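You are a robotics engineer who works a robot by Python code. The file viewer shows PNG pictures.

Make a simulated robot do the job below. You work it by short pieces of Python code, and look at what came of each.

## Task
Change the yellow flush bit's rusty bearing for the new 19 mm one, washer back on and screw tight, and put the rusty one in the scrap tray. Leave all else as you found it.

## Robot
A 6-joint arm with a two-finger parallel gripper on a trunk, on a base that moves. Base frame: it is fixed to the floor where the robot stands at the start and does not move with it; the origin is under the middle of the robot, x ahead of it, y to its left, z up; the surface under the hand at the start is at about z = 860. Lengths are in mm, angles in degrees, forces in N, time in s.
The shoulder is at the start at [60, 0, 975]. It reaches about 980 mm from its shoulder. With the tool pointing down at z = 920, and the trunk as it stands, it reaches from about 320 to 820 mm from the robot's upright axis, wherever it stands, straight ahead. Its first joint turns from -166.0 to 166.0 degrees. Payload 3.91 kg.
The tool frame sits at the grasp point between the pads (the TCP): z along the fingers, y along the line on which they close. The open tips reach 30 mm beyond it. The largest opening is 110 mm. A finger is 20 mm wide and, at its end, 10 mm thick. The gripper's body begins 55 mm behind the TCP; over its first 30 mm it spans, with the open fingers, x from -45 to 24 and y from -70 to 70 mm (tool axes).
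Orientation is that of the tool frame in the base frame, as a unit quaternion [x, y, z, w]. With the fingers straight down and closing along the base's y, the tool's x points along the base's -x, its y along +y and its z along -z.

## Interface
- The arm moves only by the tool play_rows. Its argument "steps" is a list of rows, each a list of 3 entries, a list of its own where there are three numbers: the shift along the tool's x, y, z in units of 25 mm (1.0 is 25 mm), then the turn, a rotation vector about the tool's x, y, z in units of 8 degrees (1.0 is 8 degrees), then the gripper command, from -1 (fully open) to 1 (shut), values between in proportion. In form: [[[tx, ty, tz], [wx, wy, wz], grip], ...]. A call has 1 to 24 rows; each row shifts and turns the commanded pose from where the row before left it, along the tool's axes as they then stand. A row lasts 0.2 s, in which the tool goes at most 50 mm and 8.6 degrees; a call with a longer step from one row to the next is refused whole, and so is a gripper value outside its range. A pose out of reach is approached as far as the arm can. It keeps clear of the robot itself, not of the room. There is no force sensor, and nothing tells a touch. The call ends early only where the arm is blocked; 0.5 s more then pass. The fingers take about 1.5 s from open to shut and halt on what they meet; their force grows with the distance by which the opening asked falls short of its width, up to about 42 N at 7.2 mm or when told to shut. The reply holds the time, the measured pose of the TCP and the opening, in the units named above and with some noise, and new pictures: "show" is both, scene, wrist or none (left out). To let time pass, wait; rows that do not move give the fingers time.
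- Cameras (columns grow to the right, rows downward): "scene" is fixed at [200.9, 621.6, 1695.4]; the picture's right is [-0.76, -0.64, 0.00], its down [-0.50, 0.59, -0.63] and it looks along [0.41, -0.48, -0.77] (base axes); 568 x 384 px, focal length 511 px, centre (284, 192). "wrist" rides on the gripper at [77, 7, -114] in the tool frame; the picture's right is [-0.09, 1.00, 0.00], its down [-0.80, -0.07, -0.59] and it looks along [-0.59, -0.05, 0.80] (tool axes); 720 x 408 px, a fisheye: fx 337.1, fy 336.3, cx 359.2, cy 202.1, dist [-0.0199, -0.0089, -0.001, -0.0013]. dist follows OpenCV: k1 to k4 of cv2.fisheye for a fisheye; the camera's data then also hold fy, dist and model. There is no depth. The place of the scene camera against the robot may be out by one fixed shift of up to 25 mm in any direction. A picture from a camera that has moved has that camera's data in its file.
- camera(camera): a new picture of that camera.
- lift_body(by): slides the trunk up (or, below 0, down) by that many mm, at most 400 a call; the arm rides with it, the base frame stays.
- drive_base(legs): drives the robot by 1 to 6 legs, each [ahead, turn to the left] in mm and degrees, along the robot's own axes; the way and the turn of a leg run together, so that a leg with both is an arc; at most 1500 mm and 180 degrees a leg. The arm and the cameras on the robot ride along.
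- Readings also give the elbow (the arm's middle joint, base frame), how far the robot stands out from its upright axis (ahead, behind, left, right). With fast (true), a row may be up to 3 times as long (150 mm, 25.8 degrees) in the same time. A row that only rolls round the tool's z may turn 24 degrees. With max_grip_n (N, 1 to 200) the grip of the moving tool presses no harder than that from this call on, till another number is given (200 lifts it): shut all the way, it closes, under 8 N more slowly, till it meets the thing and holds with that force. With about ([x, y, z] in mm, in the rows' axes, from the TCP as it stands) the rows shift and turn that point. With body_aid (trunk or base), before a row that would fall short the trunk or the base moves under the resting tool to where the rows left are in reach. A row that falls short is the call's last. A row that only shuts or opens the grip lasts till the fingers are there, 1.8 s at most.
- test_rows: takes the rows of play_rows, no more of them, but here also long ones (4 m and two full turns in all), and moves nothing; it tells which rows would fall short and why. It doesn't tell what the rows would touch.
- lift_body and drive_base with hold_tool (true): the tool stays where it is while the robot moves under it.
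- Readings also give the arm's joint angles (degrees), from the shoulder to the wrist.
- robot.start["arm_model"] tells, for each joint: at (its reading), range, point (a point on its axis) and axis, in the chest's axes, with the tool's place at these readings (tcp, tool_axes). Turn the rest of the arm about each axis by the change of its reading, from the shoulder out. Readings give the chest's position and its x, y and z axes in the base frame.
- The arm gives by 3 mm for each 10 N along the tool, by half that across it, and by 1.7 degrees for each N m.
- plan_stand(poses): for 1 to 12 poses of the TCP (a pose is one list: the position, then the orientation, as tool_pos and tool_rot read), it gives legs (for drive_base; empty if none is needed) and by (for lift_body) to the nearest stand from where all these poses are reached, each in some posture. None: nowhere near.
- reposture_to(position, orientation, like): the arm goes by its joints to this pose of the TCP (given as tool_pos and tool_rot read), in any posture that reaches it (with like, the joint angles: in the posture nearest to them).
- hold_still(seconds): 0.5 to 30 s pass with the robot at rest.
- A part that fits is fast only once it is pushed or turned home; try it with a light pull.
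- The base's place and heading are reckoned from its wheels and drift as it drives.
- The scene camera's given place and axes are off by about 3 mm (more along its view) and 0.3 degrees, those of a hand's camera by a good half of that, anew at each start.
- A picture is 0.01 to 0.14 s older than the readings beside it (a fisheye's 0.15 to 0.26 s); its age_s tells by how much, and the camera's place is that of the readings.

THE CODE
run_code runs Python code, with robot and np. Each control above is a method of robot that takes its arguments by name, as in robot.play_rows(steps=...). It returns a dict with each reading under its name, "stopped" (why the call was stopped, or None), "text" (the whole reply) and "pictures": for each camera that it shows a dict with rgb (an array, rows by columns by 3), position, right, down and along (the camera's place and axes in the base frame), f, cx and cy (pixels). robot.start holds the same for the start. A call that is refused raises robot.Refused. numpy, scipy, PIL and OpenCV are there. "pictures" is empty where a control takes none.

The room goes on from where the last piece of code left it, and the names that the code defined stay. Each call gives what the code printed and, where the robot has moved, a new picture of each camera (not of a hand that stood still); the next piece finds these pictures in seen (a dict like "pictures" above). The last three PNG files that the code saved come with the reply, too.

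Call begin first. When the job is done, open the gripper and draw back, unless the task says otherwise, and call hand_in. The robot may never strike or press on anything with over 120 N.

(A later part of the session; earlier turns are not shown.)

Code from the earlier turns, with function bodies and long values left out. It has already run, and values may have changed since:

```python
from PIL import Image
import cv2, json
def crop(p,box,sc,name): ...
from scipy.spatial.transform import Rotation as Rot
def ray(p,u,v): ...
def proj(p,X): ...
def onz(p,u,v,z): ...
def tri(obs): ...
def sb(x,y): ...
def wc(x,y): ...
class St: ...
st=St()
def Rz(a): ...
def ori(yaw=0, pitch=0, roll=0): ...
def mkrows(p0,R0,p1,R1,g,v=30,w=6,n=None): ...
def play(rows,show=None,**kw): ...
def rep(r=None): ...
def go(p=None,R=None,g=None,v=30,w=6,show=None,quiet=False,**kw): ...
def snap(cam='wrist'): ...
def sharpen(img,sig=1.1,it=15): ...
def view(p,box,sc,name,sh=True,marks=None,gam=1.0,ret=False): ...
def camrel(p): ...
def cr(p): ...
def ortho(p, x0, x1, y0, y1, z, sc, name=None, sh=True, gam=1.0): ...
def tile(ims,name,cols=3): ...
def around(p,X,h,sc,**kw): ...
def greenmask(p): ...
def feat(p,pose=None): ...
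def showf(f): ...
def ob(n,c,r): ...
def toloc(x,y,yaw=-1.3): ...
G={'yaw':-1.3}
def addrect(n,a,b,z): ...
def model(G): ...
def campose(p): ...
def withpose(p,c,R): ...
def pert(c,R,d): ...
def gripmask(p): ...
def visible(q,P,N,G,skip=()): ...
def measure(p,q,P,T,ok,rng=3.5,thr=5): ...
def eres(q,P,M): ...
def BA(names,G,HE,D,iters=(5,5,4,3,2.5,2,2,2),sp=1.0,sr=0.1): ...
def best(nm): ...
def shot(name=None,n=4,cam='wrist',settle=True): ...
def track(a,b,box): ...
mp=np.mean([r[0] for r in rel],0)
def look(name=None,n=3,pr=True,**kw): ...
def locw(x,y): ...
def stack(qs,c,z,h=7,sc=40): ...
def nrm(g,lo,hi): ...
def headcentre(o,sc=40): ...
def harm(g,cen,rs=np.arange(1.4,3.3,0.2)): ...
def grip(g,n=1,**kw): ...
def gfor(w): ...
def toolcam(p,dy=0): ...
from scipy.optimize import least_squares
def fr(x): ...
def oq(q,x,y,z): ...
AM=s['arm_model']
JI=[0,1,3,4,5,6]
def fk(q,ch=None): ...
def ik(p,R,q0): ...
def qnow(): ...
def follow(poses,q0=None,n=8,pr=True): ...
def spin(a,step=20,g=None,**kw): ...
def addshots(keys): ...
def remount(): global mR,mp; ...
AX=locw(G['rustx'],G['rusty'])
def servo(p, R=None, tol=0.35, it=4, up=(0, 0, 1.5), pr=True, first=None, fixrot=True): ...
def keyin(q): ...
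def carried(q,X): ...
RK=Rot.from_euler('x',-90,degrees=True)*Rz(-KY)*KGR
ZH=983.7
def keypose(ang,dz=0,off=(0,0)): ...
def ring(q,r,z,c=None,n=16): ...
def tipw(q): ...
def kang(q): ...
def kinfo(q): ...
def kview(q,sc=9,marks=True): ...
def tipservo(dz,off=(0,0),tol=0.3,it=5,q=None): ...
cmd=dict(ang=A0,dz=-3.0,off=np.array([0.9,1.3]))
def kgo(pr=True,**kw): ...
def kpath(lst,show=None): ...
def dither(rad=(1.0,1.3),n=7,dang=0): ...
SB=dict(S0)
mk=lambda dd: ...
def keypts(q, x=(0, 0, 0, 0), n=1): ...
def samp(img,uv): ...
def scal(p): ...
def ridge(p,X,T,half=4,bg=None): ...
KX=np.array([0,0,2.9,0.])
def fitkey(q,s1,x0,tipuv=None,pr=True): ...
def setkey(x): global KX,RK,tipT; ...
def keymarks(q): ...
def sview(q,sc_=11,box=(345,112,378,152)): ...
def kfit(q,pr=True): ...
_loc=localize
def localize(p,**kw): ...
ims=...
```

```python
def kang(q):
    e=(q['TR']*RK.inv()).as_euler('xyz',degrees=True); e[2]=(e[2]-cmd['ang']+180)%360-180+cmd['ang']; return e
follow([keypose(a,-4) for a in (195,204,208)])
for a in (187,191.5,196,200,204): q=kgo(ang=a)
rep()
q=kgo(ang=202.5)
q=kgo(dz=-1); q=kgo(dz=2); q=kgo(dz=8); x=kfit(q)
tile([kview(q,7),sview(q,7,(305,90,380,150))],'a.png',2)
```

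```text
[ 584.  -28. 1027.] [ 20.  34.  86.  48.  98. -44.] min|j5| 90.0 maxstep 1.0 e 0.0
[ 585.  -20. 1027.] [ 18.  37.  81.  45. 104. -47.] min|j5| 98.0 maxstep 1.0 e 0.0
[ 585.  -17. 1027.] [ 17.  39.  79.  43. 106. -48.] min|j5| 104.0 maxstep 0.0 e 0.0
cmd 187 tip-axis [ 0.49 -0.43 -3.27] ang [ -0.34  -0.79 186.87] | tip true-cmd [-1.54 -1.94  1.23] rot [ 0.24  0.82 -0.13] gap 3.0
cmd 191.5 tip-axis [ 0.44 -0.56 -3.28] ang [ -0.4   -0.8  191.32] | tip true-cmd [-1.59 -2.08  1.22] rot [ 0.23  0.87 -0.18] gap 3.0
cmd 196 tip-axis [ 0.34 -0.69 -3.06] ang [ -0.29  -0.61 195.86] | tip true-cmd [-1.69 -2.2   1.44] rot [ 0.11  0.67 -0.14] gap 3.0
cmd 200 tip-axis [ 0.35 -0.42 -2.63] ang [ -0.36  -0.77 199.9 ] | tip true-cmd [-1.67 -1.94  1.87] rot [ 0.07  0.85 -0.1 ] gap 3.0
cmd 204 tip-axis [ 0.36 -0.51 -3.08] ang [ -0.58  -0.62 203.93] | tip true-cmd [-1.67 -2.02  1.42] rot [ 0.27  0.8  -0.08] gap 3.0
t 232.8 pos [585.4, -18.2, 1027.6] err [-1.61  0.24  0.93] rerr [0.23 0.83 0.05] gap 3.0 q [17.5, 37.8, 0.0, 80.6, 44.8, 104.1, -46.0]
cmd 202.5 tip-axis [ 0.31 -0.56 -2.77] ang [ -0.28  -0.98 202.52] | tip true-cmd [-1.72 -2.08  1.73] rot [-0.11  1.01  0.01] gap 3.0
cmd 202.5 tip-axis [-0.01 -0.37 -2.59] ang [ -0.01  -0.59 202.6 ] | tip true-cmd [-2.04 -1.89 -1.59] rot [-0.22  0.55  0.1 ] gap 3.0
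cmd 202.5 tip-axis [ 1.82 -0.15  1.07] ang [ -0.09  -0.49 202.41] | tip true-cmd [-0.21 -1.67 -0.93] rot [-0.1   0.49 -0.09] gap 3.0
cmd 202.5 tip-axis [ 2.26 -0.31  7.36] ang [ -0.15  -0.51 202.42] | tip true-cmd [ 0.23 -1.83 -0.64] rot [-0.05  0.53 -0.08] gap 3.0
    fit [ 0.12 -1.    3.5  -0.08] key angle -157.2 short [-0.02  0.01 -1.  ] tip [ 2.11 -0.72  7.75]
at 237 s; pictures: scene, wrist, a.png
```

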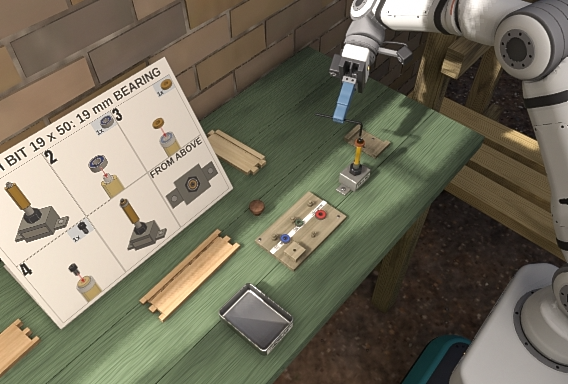

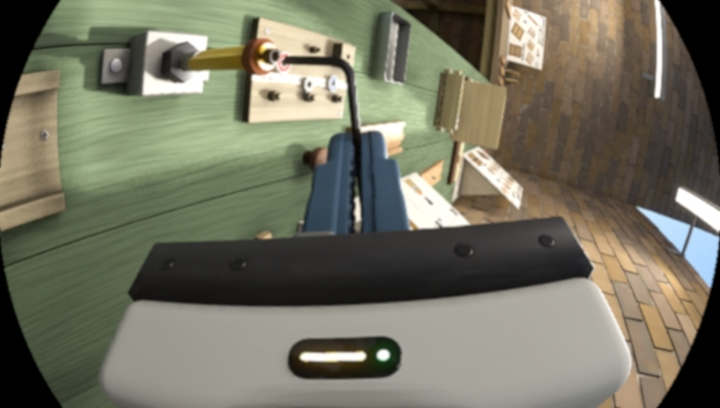

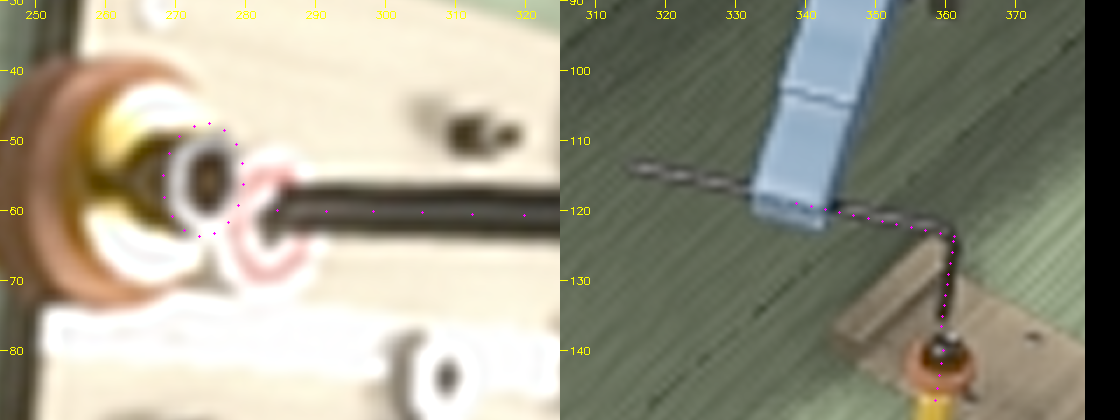

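```python
setkey([0.1,-0.8,3.2,0.3])
def toppose(dist,yaw=0):
    d=np.array([-0.55,0.33,0.77]); d/=np.linalg.norm(d); R0=ori(yaw,-35.5); v=R0.apply(d); ax=np.cross(v,[0,0,-1]); R=Rot.from_rotvec(ax/np.linalg.norm(ax)*np.arcsin(np.linalg.norm(ax)))*R0
    return np.array([AX[0],AX[1],ZH+dist])-R.apply(mp),R
pT,RT=toppose(112)
path=[(st.p+[0,0,70],st.R),([540,-50,1100],ori(0)),(pT+[0,0,110],RT),(pT,RT)]
follow(path)
for p_,R_ in path[:3]: go(p_,R_,quiet=True,w=8)
rep(); go(pT+[0,0,40],quiet=True); q=look(); print(q['position'])
```

```text
KX [ 0.1 -0.8  3.2  0.3] tipT [ 46.33 -29.71  40.39]
[ 587.  -20. 1109.] [ 18.  33.  75.  48. 110. -38.] min|j5| 104.0 maxstep 1.0 e 0.0
[ 540  -50 1100] [ 6. 11. 93.  0. 75. -6.] min|j5| 75.0 maxstep 7.0 e 0.0
[ 531.  -69. 1080.] [  1.  29.  78. -17. 109.   5.] min|j5| 75.0 maxstep 4.0 e 0.0
[531. -69. 970.] [  1.  34.  87. -16.  95.   9.] min|j5| 95.0 maxstep 2.0 e 0.0
t 241.9 pos [531.6, -68.1, 1079.7] err [ 0.75  0.65 -0.18] rerr [ 0.08  0.09 -0.17] gap 0.0 q [1.3, 28.9, 0.0, 78.2, -17.2, 109.0, 4.7]
true-cmd [ 0.72  0.66 -3.31] [ 0.04  0.06 -0.12] read-cmd [-0.15  0.65 -3.08] n 192 gap 0.0
[ 536.85  -16.73 1132.42]
at 243 s; pictures: scene, wrist
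```

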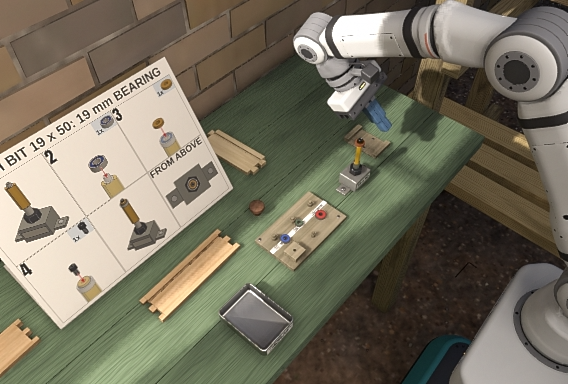

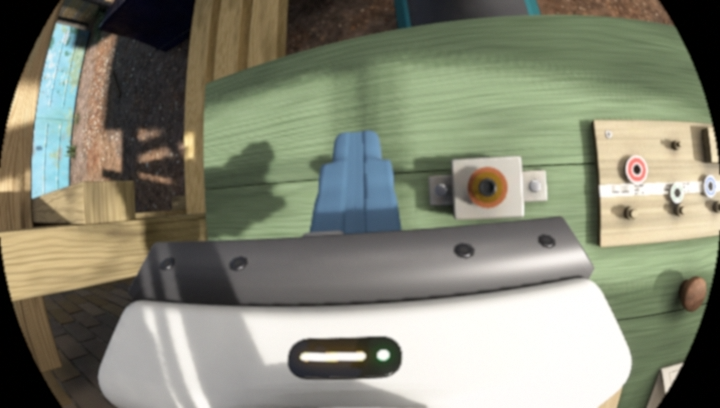

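```python
print(st.last['text'])
go(pT+[0,0,110],quiet=True)
sc=shot('sc2',n=8,cam='scene')
view(sc,(200,40,568,384),3,'a.png',sh=False,gam=0.8)
dd=np.abs(sc['img']-SB['img']*np.median(sc['img']/np.maximum(SB['img'],1))).mean(2)
Image.fromarray(np.clip(dd*5,0,255).astype(np.uint8)).resize((1136,768)).save('b.png')
```

```text
t: 243.4
tool_pos: [530.7, -68.1, 1006.8]
tool_rot: [0.052, 0.939, -0.159, -0.302]
finger_gap: 0.0
joint angles: [1.3, 31.8, 0.0, 84.8, -16.5, 99.8, 7.6]
elbow: [301.2, -8.0, 1296.4]
trunk travel left (down, up): [-400.0, 210.0]
robot x, y, heading: [-1.2, -1.3, -0.1]
stands out: [709.0, 260.0, 263.0, 263.0]
chest position: [-1.2, -0.2, 978.6]
chest axes: [[1.0, 0.0, -0.0002], [0.0, 1.0, 0.0], [0.0002, 0.0, 1.0]]
at 245 s; pictures: scene, wrist, a.png, b.png
```

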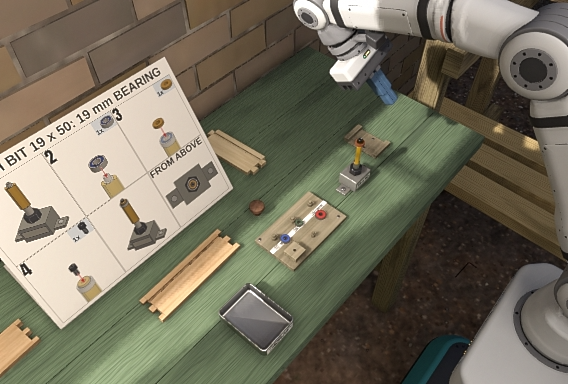

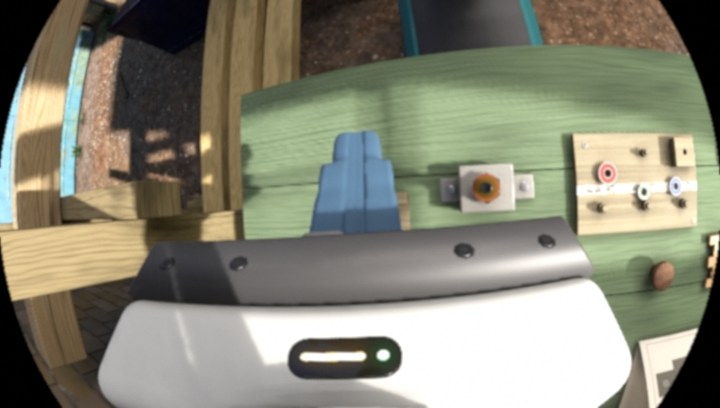

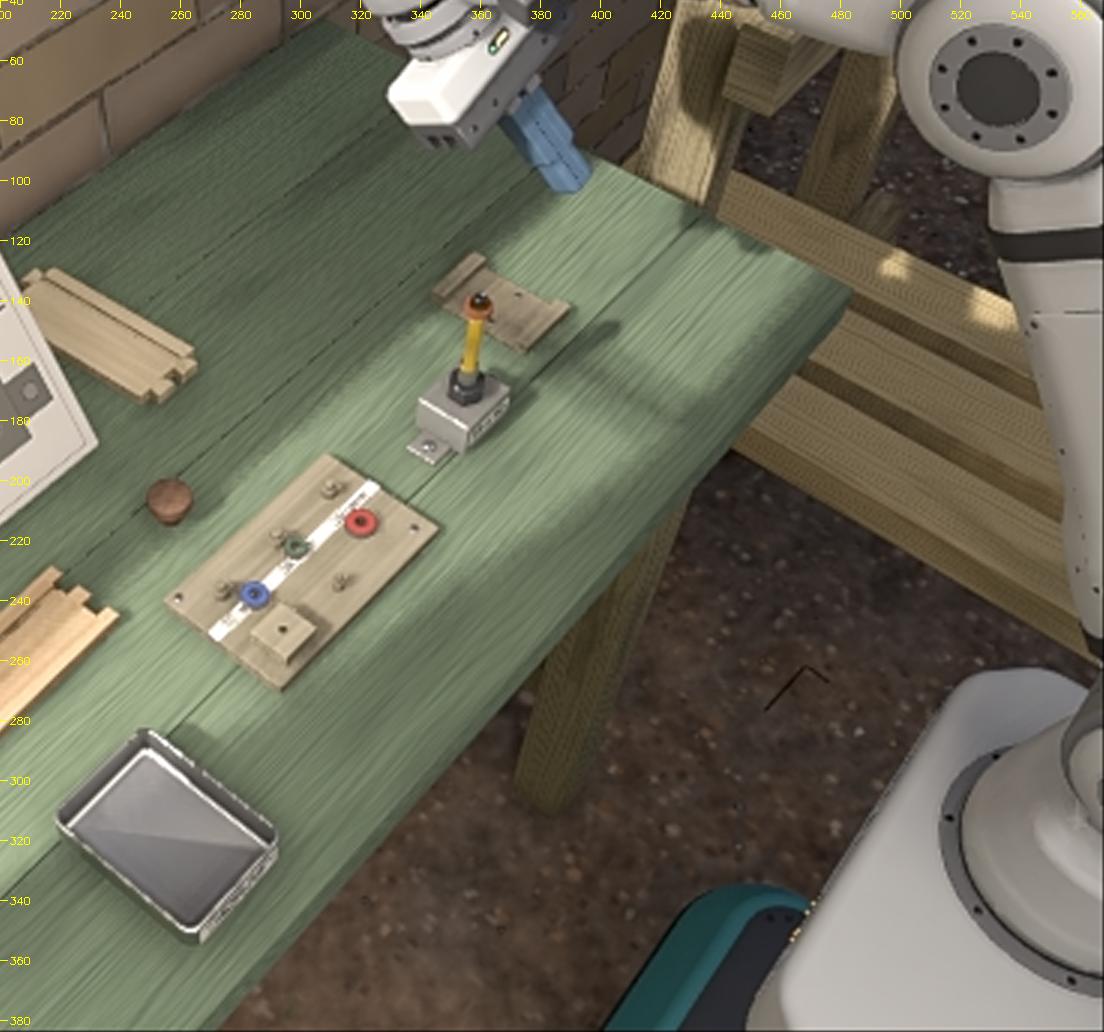

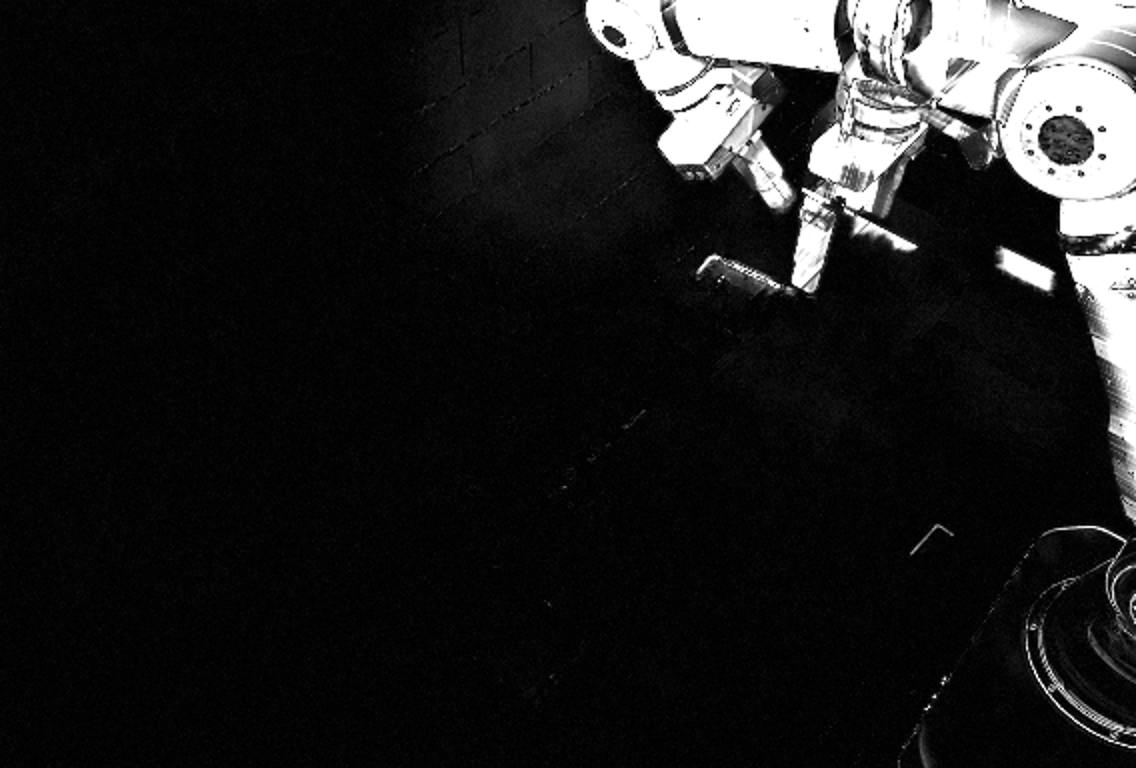

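```python
s1=scal(sc)
FB=onz(s1,468.3,261.7,2); FL=onz(s1,455,276.5,2); FS=onz(s1,476.3,267.3,2)
print(FB,FL,FS,np.linalg.norm(FB-FL),np.linalg.norm(FB-FS))
view(sc,(440,245,500,295),14,'b.png',sh=False,gam=0.6)
def topview(n=8):
    grip(-1); R=ori(0,-37); p0=np.array([AX[0],AX[1],ZH+108])-R.apply(mp)
    go(p0+[0,0,70],R,quiet=True); go(p0,quiet=True); qs=[]
    for i in range(n):
        go(p0+[0.6*(i%3-1),0.6*((i//3)%3-1),2*(i%2)],quiet=True); qs.append(look(pr=False))
    go(p0+[0,0,70],quiet=True); return qs
def hexangle(qs,name='a.png'):
    o=stack(qs,AX,984); g=o.mean(2); gs=sharpen(g,sig=0.36*40,it=60); cen,r_=headcentre(o); print('head',AX[0]+7-cen[1]/40,AX[1]+7-cen[0]/40,r_)
    for x in harm(gs,cen,np.arange(1.6,2.9,0.2)): print('r,mean,amp,dark angle',*x)
    Image.fromarray(cv2.resize(nrm(gs,12,80)[100:460,100:460],None,fx=2,fy=2,interpolation=cv2.INTER_CUBIC)).save(name); return r_
qs1=topview(); hexangle(qs1)
```

```text
[ 318.15 -627.88    2.  ] [ 325.58 -536.42    2.  ] [ 283.1  -625.15    2.  ] 91.76102232872142 35.157261657222215
head 536.1648724767689 -17.177808638483583 3.736238758242056
r,mean,amp,dark angle 1.6 20.9 0.43 23.5
r,mean,amp,dark angle 1.8 21.0 0.59 17.7
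r,mean,amp,dark angle 2.0 21.5 0.71 12.5
r,mean,amp,dark angle 2.2 23.1 0.74 8.7
r,mean,amp,dark angle 2.4 26.4 0.61 5.9
r,mean,amp,dark angle 2.6 31.3 0.35 3.7
r,mean,amp,dark angle 2.8 36.8 0.13 18.9
at 258 s; pictures: scene, wrist, b.png, a.png
```

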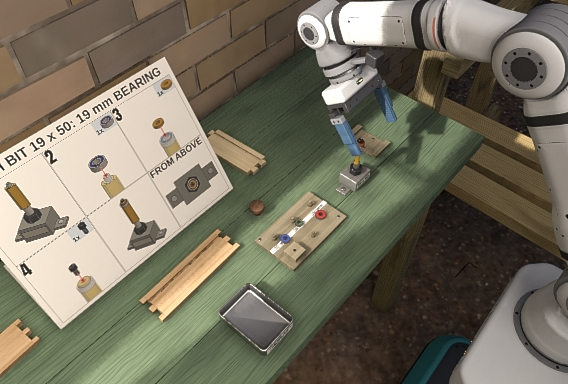

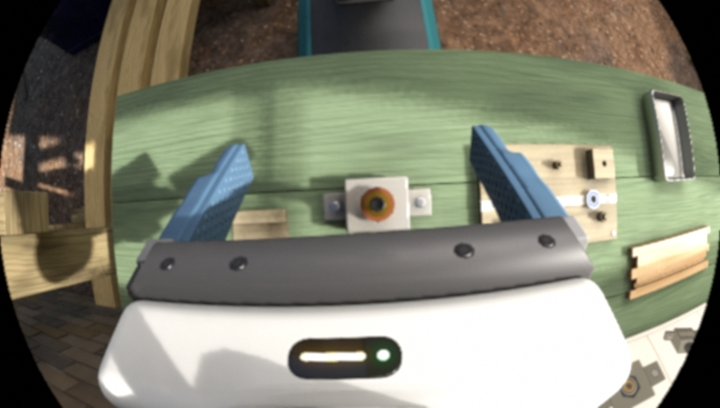

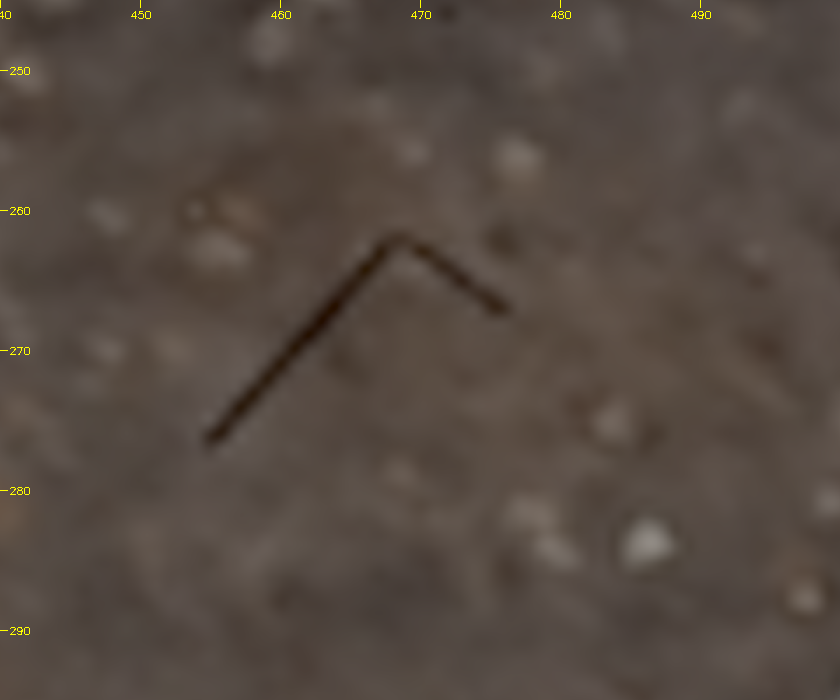

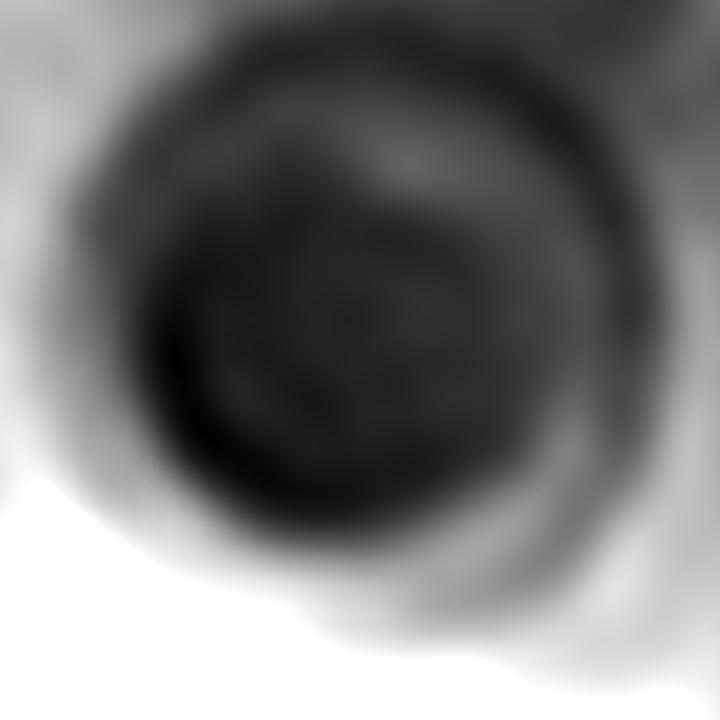

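```python
go([450,-120,1130],ori(0),quiet=True,w=8)
spin(90,g=1)
go([330,-200,1150],ori(-90,10),w=8); v1=shot('v1')
view(v1,(0,0,720,408),2,'a.png',gam=0.7,marks=proj(v1,[FB,FL,FS]))
go([450,-200,1150],ori(-110,25),w=8); v2=shot('v2')
view(v2,(0,0,720,408),2,'b.png',gam=0.7,marks=proj(v2,[FB,FL,FS]))
```

```text
t 262.9 pos [330.5, -198.7, 1150.7] err [0.5 1.3 0.7] rerr [-0.06  0.17  0.07] gap 0.0 q [31.1, -13.3, 0.0, 112.6, -8.9, 75.7, 60.5]
t 264.6 pos [450.9, -198.7, 1150.2] err [0.9 1.3 0.2] rerr [-0.02  0.21 -0.15] gap 0.0 q [15.5, 4.5, 0.0, 97.1, -25.2, 81.7, 98.9]
at 265 s; pictures: scene, wrist, a.png, b.png
```

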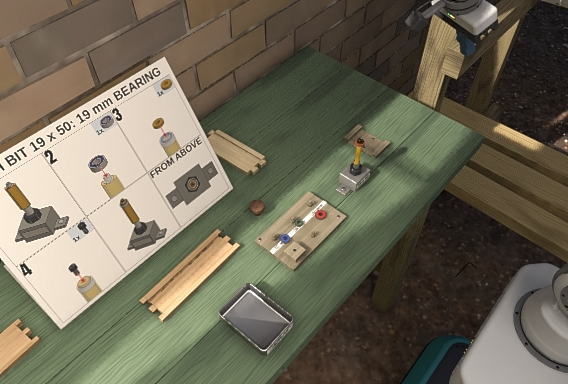

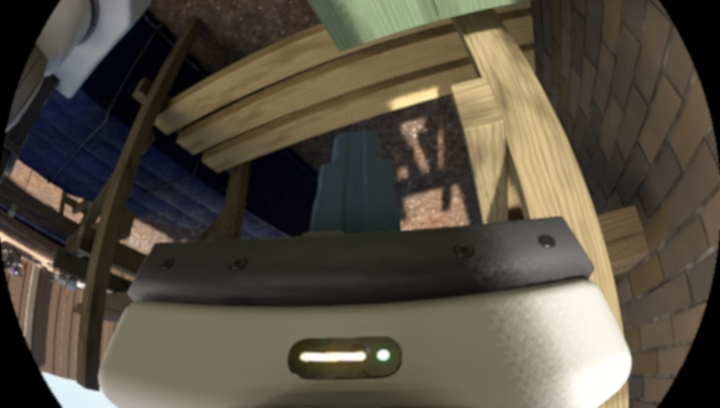

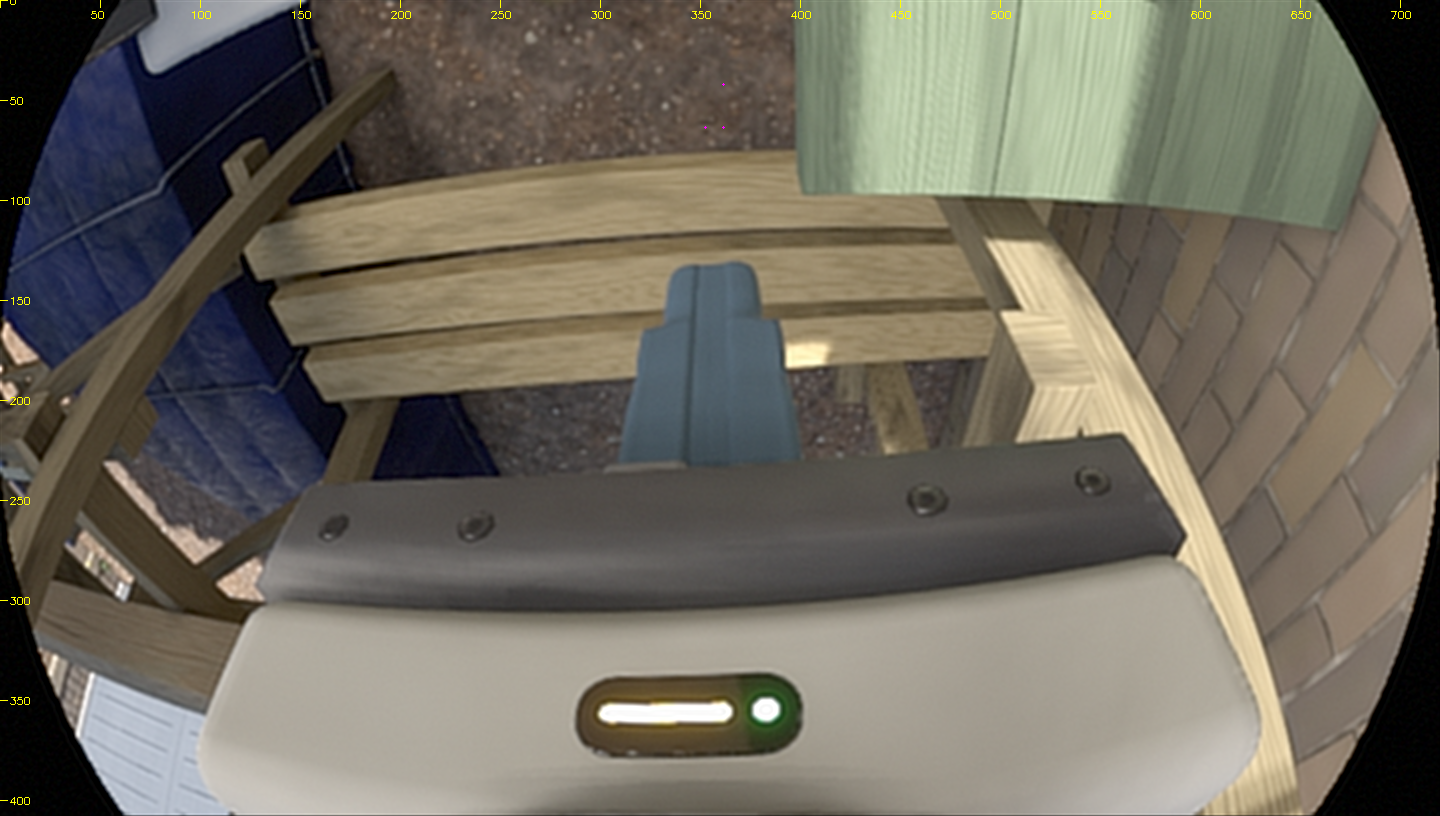

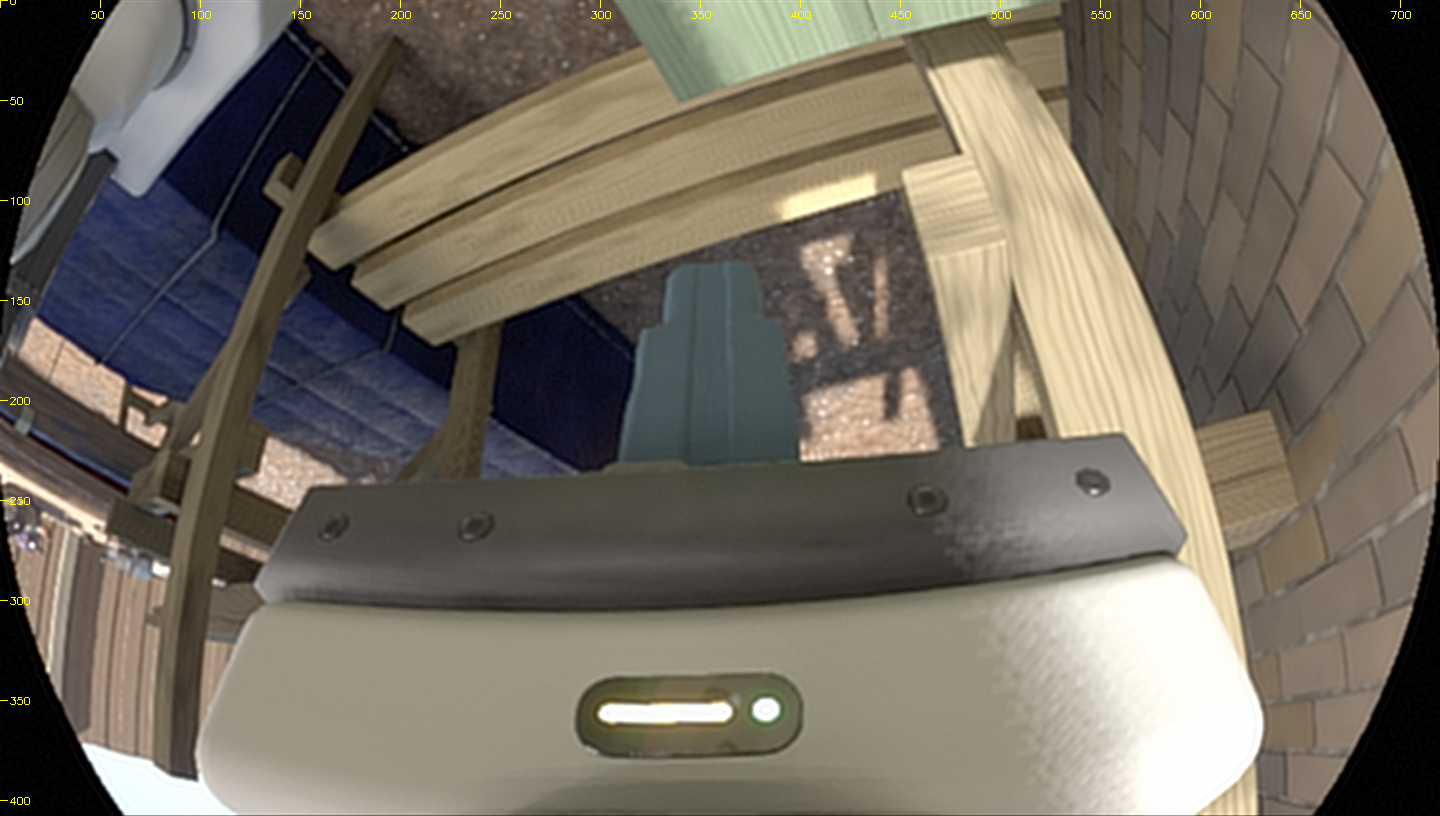

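```python
for n_,a,b in [('plank1 end near',(121.5,117),(154,119)),('plank1 end far',(129,140),(166,135)),('plank3 end far',(163,200),(217,173)),('post foot',(195,36),(197,18)),('stub',(111,81),(131,92)),('table corner',(400,96),(340,51)),('plank3 sun',(415,183),(437,99)),('right stub',(501,156),(451,86))]:
    print(n_,tri([(v1,*a),(v2,*b)]))
# the near lower edge of the first plank, as a line along x: from v1 and the scene camera
for z in (300,400,500,600): print(z,onz(v1,300,77,z),onz(v1,390,75,z),onz(v1,200,91,z),'scene',onz(s1,444,189,z),onz(s1,568,261,z))
print('leg foot',onz(s1,384,311,0),onz(s1,372,301,0),onz(s1,394,300,0),'leg top',onz(s1,429,203,800))
print('table',onz(s1,483,137,860),onz(s1,272,384,820),onz(s1,483,146,820))
view(v1,(320,10,400,90),10,'a.png',gam=0.6)
for k in ('drive_base','plan_stand','test_rows','reposture_to'): print(k, getattr(robot,k).__doc__)
```

```text
plank1 end near (array([-439.62, -466.48,  462.92]), [array([0.1, 0.3]), array([-0.2, -0.2])])
plank1 end far (array([-400.57, -522.7 ,  518.88]), [array([-0.1, -0.5]), array([0.3, 0.4])])
plank3 end far (array([-408.32, -797.96,  515.1 ]), [array([0. , 0.1]), array([-0.1, -0.1])])
post foot (array([-332.11, -390.3 ,   -8.56]), [array([-0.2, -0.8]), array([0.5, 0.6])])
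stub (array([-457.16, -343.07,  418.4 ]), [array([-0.3, -1. ]), array([0.7, 0.7])])
table corner (array([ 378.54, -320.29,  855.73]), [array([0. , 0.1]), array([-0.1, -0.1])])
plank3 sun (array([ 449.86, -762.47,  561.01]), [array([-0.1, -0.3]), array([0.1, 0.3])])
right stub (array([ 497.81, -362.01,  939.59]), [array([-0.1, -0.3]), array([0.1, 0.3])])
300 [ 132.4  -527.58  300.  ] [ 406.9 -548.6  300. ] [-213.66 -516.69  300.  ] scene [ 502.73 -624.04  300.  ] [  55.29 -616.2   300.  ]
400 [ 154.04 -482.93  400.  ] [ 399.61 -501.73  400.  ] [-155.56 -473.19  400.  ] scene [ 480.16 -534.78  400.  ] [  64.81 -527.51  400.  ]
500 [ 175.67 -438.28  500.  ] [ 392.31 -454.87  500.  ] [ -97.45 -429.69  500.  ] scene [ 457.58 -445.53  500.  ] [  74.33 -438.81  500.  ]
600 [ 197.31 -393.63  600.  ] [ 385.02 -408.    600.  ] [ -39.35 -386.18  600.  ] scene [ 435.01 -356.28  600.  ] [  83.85 -350.12  600.  ]
leg foot [ 451.48 -245.13    0.  ] [ 506.7  -249.98    0.  ] [ 447.82 -305.46    0.  ] leg top [ 395.16 -120.21  800.  ]
table [ 385.3  -321.74  860.  ] [393.9  409.02 820.  ] [ 380.74 -338.89  820.  ]
drive_base None
plan_stand None
test_rows None
reposture_to None
at 265 s; pictures: a.png
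```

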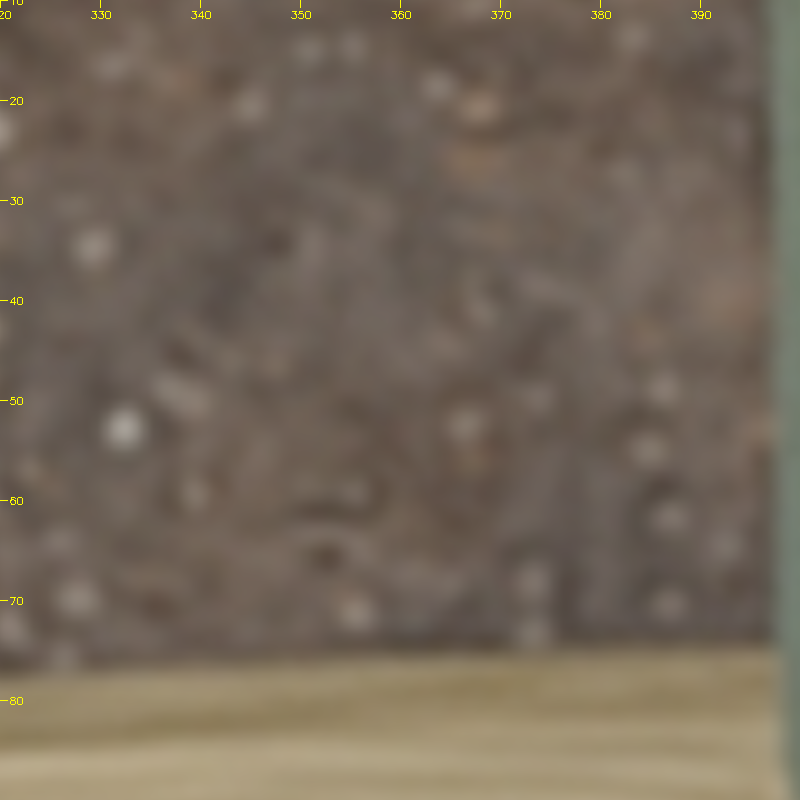

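```python
follow([([260,-230,1000],ori(-70,0)),([230,-270,800],ori(-70,0)),([0,-300,900],ori(-160,0))])
go([300,-200,1120],ori(-70,0),w=8,quiet=True)
go([240,-250,950],ori(-70,-5),w=8); v3=shot('v3')
view(v3,(0,0,720,408),2,'a.png',gam=0.7,marks=proj(v3,[FB,FL,FS]))
go([230,-270,760],ori(-80,-5),w=8); v4=shot('v4')
view(v4,(0,0,720,408),2,'b.png',gam=0.7,marks=proj(v4,[FB,FL,FS]))
print(st.last['text'])
```

```text
[ 260 -230 1000] [ 49.  -9. 132.   0.  57.  21.] min|j5| 57.0 maxstep 12.0 e 0.0
[ 230 -270  800] [ 58.  19. 142.   0.  19.  12.] min|j5| 19.0 maxstep 5.0 e 0.0
[   0 -300  900] [101.   2. 141.   0.  38.  59.] min|j5| 19.0 maxstep 6.0 e 0.0
t 268.5 pos [238.8, -245.9, 948.8] err [-1.2  4.1 -1.2] rerr [-0.1   0.25  0.15] gap 0.0 q [54.6, -1.4, 0.0, 134.5, 1.4, 51.9, 14.3]
t 270.8 pos [227.9, -269.9, 760.1] err [-2.1  0.1  0.1] rerr [0.04 0.05 0.16] gap 0.0 q [59.1, 26.9, 0.0, 140.2, 5.9, 17.6, 15.1]
t: 271.3
tool_pos: [228.0, -269.9, 760.5]
tool_rot: [0.642, 0.766, 0.027, -0.033]
finger_gap: 0.0
joint angles: [59.1, 26.8, 0.0, 140.2, 5.8, 17.6, 15.1]
elbow: [169.2, -184.1, 1319.0]
trunk travel left (down, up): [-400.0, 210.0]
robot x, y, heading: [-1.2, -1.3, -0.1]
stands out: [289.0, 260.0, 263.0, 341.0]
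chest position: [-1.4, -0.2, 978.6]
chest axes: [[1.0, 0.0, 0.0], [0.0, 1.0, 0.0], [0.0, 0.0, 1.0]]
at 271 s; pictures: scene, wrist, a.png, b.png
```

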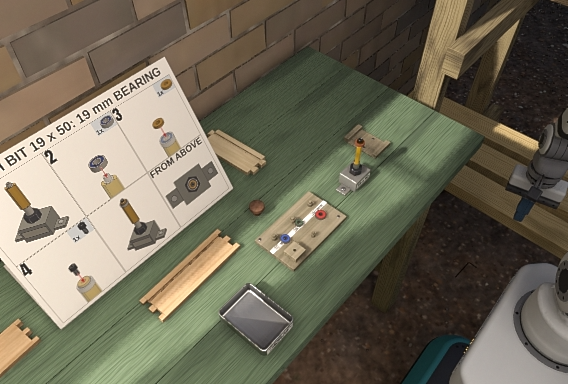

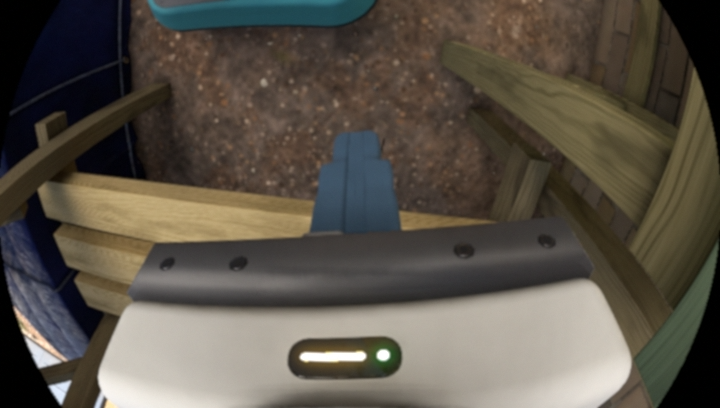

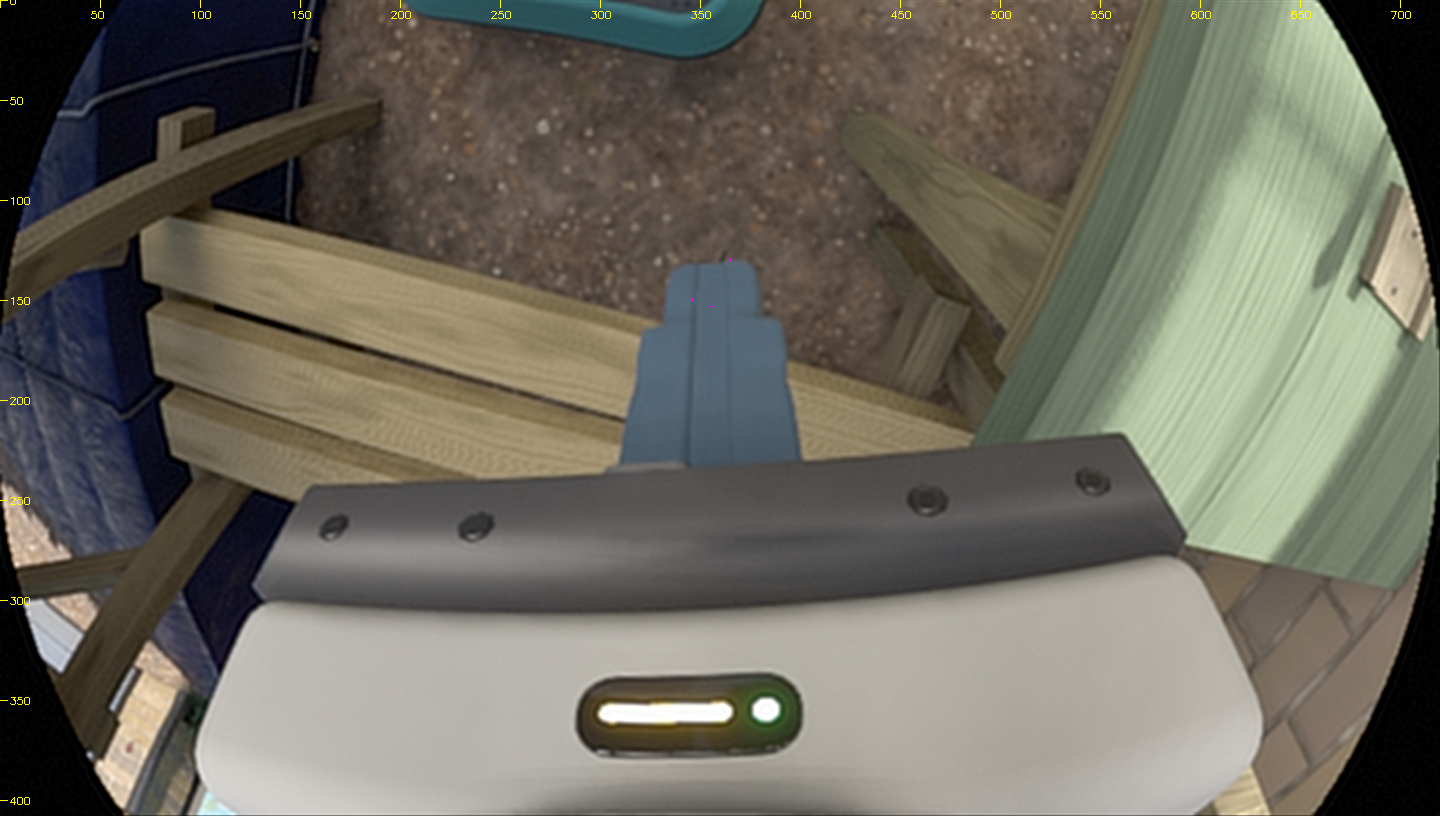

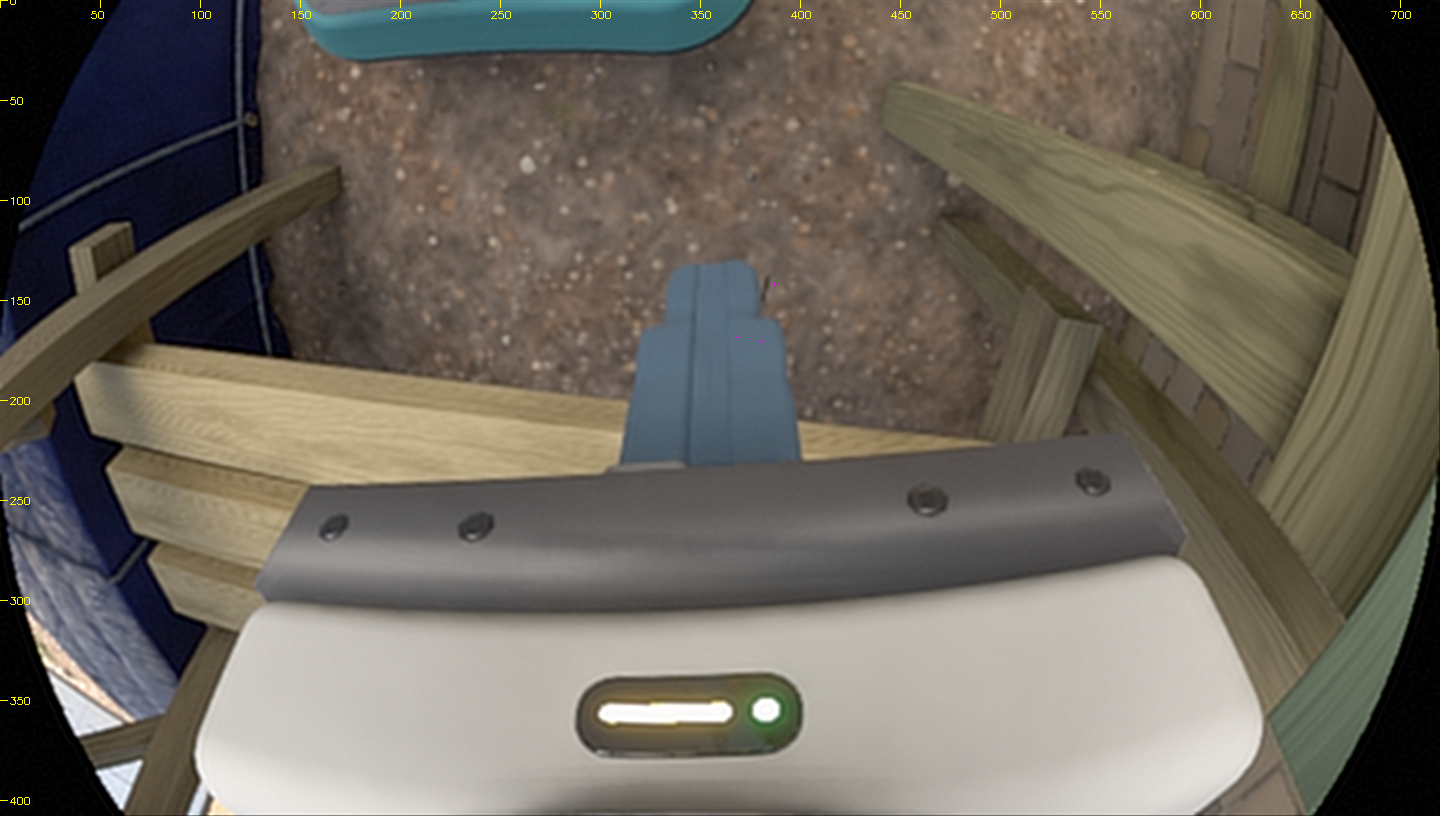

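```python
def lineX(obs):
    # a line roughly along x: y=y0+s*x, z=z0
    def f(x):
        out=[]
        for p,u,v in obs:
            o,d=ray(p,u,v); a=np.array([0,x[0],x[1]]); t=np.array([1,x[2],0]); n=np.cross(d,t); out.append((o-a)@n/np.linalg.norm(n))
        return out
    r=least_squares(f,[-440,480,0]); return r.x,np.round(r.fun,1)
print('plank lower near edge',lineX([(v1,300,77),(v1,390,75),(v1,200,91),(v3,200,127),(v3,300,154),(v3,420,191),(v4,150,181),(v4,300,200),(v4,450,215),(s1,444,189),(s1,568,261)]))
print('plank upper near edge',lineX([(v1,300,87),(v1,390,83),(v3,200,136),(v3,300,165),(v4,150,196),(v4,300,216)]))
for n_,o in [('left post foot',[(v3,190,50),(v4,169,84),(v1,195,35)]),('table leg foot',[(v3,421,69),(v4,442,63)]),('table leg foot2',[(v3,425,55),(v4,446,42)]),('right post foot',[(v3,434,116),(v4,467,112)]),('right arm end',[(v3,483,153),(v4,550,161)]),('tarp eyelet',[(v3,157,22),(v4,125,59)]),('stub',[(v3,79,60),(v4,35,123),(v1,111,81)])]:
    print(n_,tri(o))
print('key end',onz(v4,384,138,2),onz(v3,362,127,2))
for p in (v3,v4): print('tarp foot',[onz(p,u,v,0).round() for u,v in ([(160,5),(150,100)] if p is v3 else [(131,5),(130,100),(143,170)])])
print('base',[onz(v4,u,v,30).round() for u,v in [(153,10),(175,30),(335,26),(372,5)]])
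```

```text
plank lower near edge (array([-446.28,  479.31,   -0.05]), array([-6.1, -0.1, -2.3,  3.2,  3.4,  7.1, -1.7, -1. , -5.2, -2.9,  5.6]))
plank upper near edge (array([-462.27,  494.42,   -0.05]), array([-1.4, -0.6, -0.5,  2.7,  0. , -0.2]))
left post foot (array([-332.18, -390.02,  -10.24]), [array([0.1, 0.3]), array([-0.1, -0.3]), array([-0.1,  0. ])])
table leg foot (array([ 426.24, -283.98,   70.75]), [array([-0.5,  1. ]), array([ 0.4, -1.3])])
table leg foot2 (array([ 412.09, -231.56,  133.92]), [array([-0. , -0.3]), array([0. , 0.3])])
right post foot (array([ 522.77, -413.68,   40.07]), [array([ 0.5, -0.8]), array([-0.5,  1. ])])
right arm end (array([ 525.52, -359.44,  463.52]), [array([ 0.7, -0.9]), array([-0.7,  1.3])])
tarp eyelet (array([-446.48, -289.4 ,   59.76]), [array([ 0. , -0.1]), array([0. , 0.1])])
stub (array([-432.92, -341.35,  447.47]), [array([ 0.9, -1.4]), array([-0. ,  0.4]), array([-0.3,  1. ])])
key end [ 315.76 -525.83    2.  ] [ 314.1  -530.93    2.  ]
tarp foot [array([-485., -233.,    0.]), array([-486., -595.,    0.])]
tarp foot [array([-466., -124.,    0.]), array([-489., -432.,    0.]), array([-482., -683.,    0.])]
base [array([-357., -157.,   30.]), array([-280., -226.,   30.]), array([ 161., -227.,   30.]), array([ 245., -166.,   30.])]
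at 271 s; pictures: none, as the robot has not moved
```

```python
def links(q,ch):
    R=Rot.identity(); t=np.zeros(3); out=[]
    for j,a in zip(JI,q):
        pj=np.array(AM['point'][j]); out.append(R.apply(pj)+t+ch)
        Rj=Rot.from_rotvec(np.array(AM['axis'][j])*(a-AM['at'][j]),degrees=True); t=t+R.apply(pj-Rj.apply(pj)); R=R*Rj
    out.append(R.apply(AM['tcp'])+t+ch); return np.array(out)
def boxd(P,lo,hi): return np.linalg.norm(np.maximum(0,np.maximum(np.array(lo)-P,P-np.array(hi))),axis=1)
def clear(q,ch):
    l=links(q,ch); pts=np.vstack([np.linspace(l[1],l[2],15),np.linspace(l[2],l[3],6),np.linspace(l[3],l[4],12),np.linspace(l[4],l[6],8)])
    Pp=pts.copy(); Pp[:,1]+=0.03*Pp[:,0]
    return dict(plank=boxd(Pp,[-450,-820,465],[900,-446,530]).min().round(),table=boxd(pts,[378,-322,740],[900,900,860]).min().round(),leg=boxd(pts,[425,-310,0],[520,-220,860]).min().round(),rack=boxd(pts,[470,-900,380],[620,-350,1500]).min().round(),elbow=l[2].round())
def ikc(p,R,q0,ch):
    def f(q):
        a,b=fk(q,ch); return np.r_[a-p,(b*R.inv()).as_rotvec()*300]
    r=least_squares(f,q0); return r.x,np.abs(r.fun).max()
print(links(qnow(),np.array(st.last['chest position'])))
for bx in (0,-60,-100):
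  for pit in (0,15,30):
    ch=np.array([bx,0,578.]); R=ori(-95,pit); p=np.array([315,-550,0])-R.apply([0,0,30])
    q,e=ikc(p,R,[60,95,50,0,30,30],ch); print(bx,pit,q.round(),round(e,1),clear(q,ch))
```

```text
[[  58.6    -0.2   818.8 ]
 [  58.6    -0.2   978.8 ]
 [ 168.46 -183.86 1318.75]
 [ 201.1  -238.31 1211.93]
 [ 230.13 -286.89  966.79]
 [ 229.14 -281.06  897.04]
 [ 227.22 -269.83  762.53]]
0 0 [65. 89. 63.  0. 28. 30.] 0.0 {'plank': np.float64(13.0), 'table': np.float64(249.0), 'leg': np.float64(201.0), 'rack': np.float64(183.0), 'elbow': array([ 228., -363.,  545.])}
0 15 [ 62.  86.  75. -55.  10.  87.] 0.0 {'plank': np.float64(35.0), 'table': np.float64(219.0), 'leg': np.float64(177.0), 'rack': np.float64(172.0), 'elbow': array([ 249., -355.,  566.])}
0 30 [  59.   87.   82. -128.   22.  163.] 0.0 {'plank': np.float64(64.0), 'table': np.float64(211.0), 'leg': np.float64(149.0), 'rack': np.float64(162.0), 'elbow': array([ 270., -342.,  560.])}
-60 0 [60. 93. 54.  0. 34. 35.] 0.0 {'plank': np.float64(32.0), 'table': np.float64(284.0), 'leg': np.float64(215.0), 'rack': np.float64(193.0), 'elbow': array([ 198., -345.,  522.])}
-60 15 [ 57.  89.  68. -38.  15.  74.] 0.0 {'plank': np.float64(50.0), 'table': np.float64(248.0), 'leg': np.float64(186.0), 'rack': np.float64(182.0), 'elbow': array([ 219., -335.,  550.])}
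-60 30 [  53.   89.   75. -109.   21.  148.] 0.0 {'plank': np.float64(81.0), 'table': np.float64(236.0), 'leg': np.float64(154.0), 'rack': np.float64(174.0), 'elbow': array([ 241., -320.,  548.])}
-100 0 [57. 96. 46.  0. 39. 38.] 0.0 {'plank': np.float64(48.0), 'table': np.float64(315.0), 'leg': np.float64(223.0), 'rack': np.float64(200.0), 'elbow': array([ 174., -331.,  500.])}
-100 15 [ 54.  91.  61. -31.  19.  70.] 0.0 {'plank': np.float64(62.0), 'table': np.float64(274.0), 'leg': np.float64(191.0), 'rack': np.float64(189.0), 'elbow': array([ 197., -322.,  535.])}
-100 30 [ 50.  91.  68. -93.  21. 135.] 0.0 {'plank': np.float64(93.0), 'table': np.float64(260.0), 'leg': np.float64(156.0), 'rack': np.float64(183.0), 'elbow': array([ 218., -305.,  536.])}
at 271 s; pictures: none, as the robot has not moved
```

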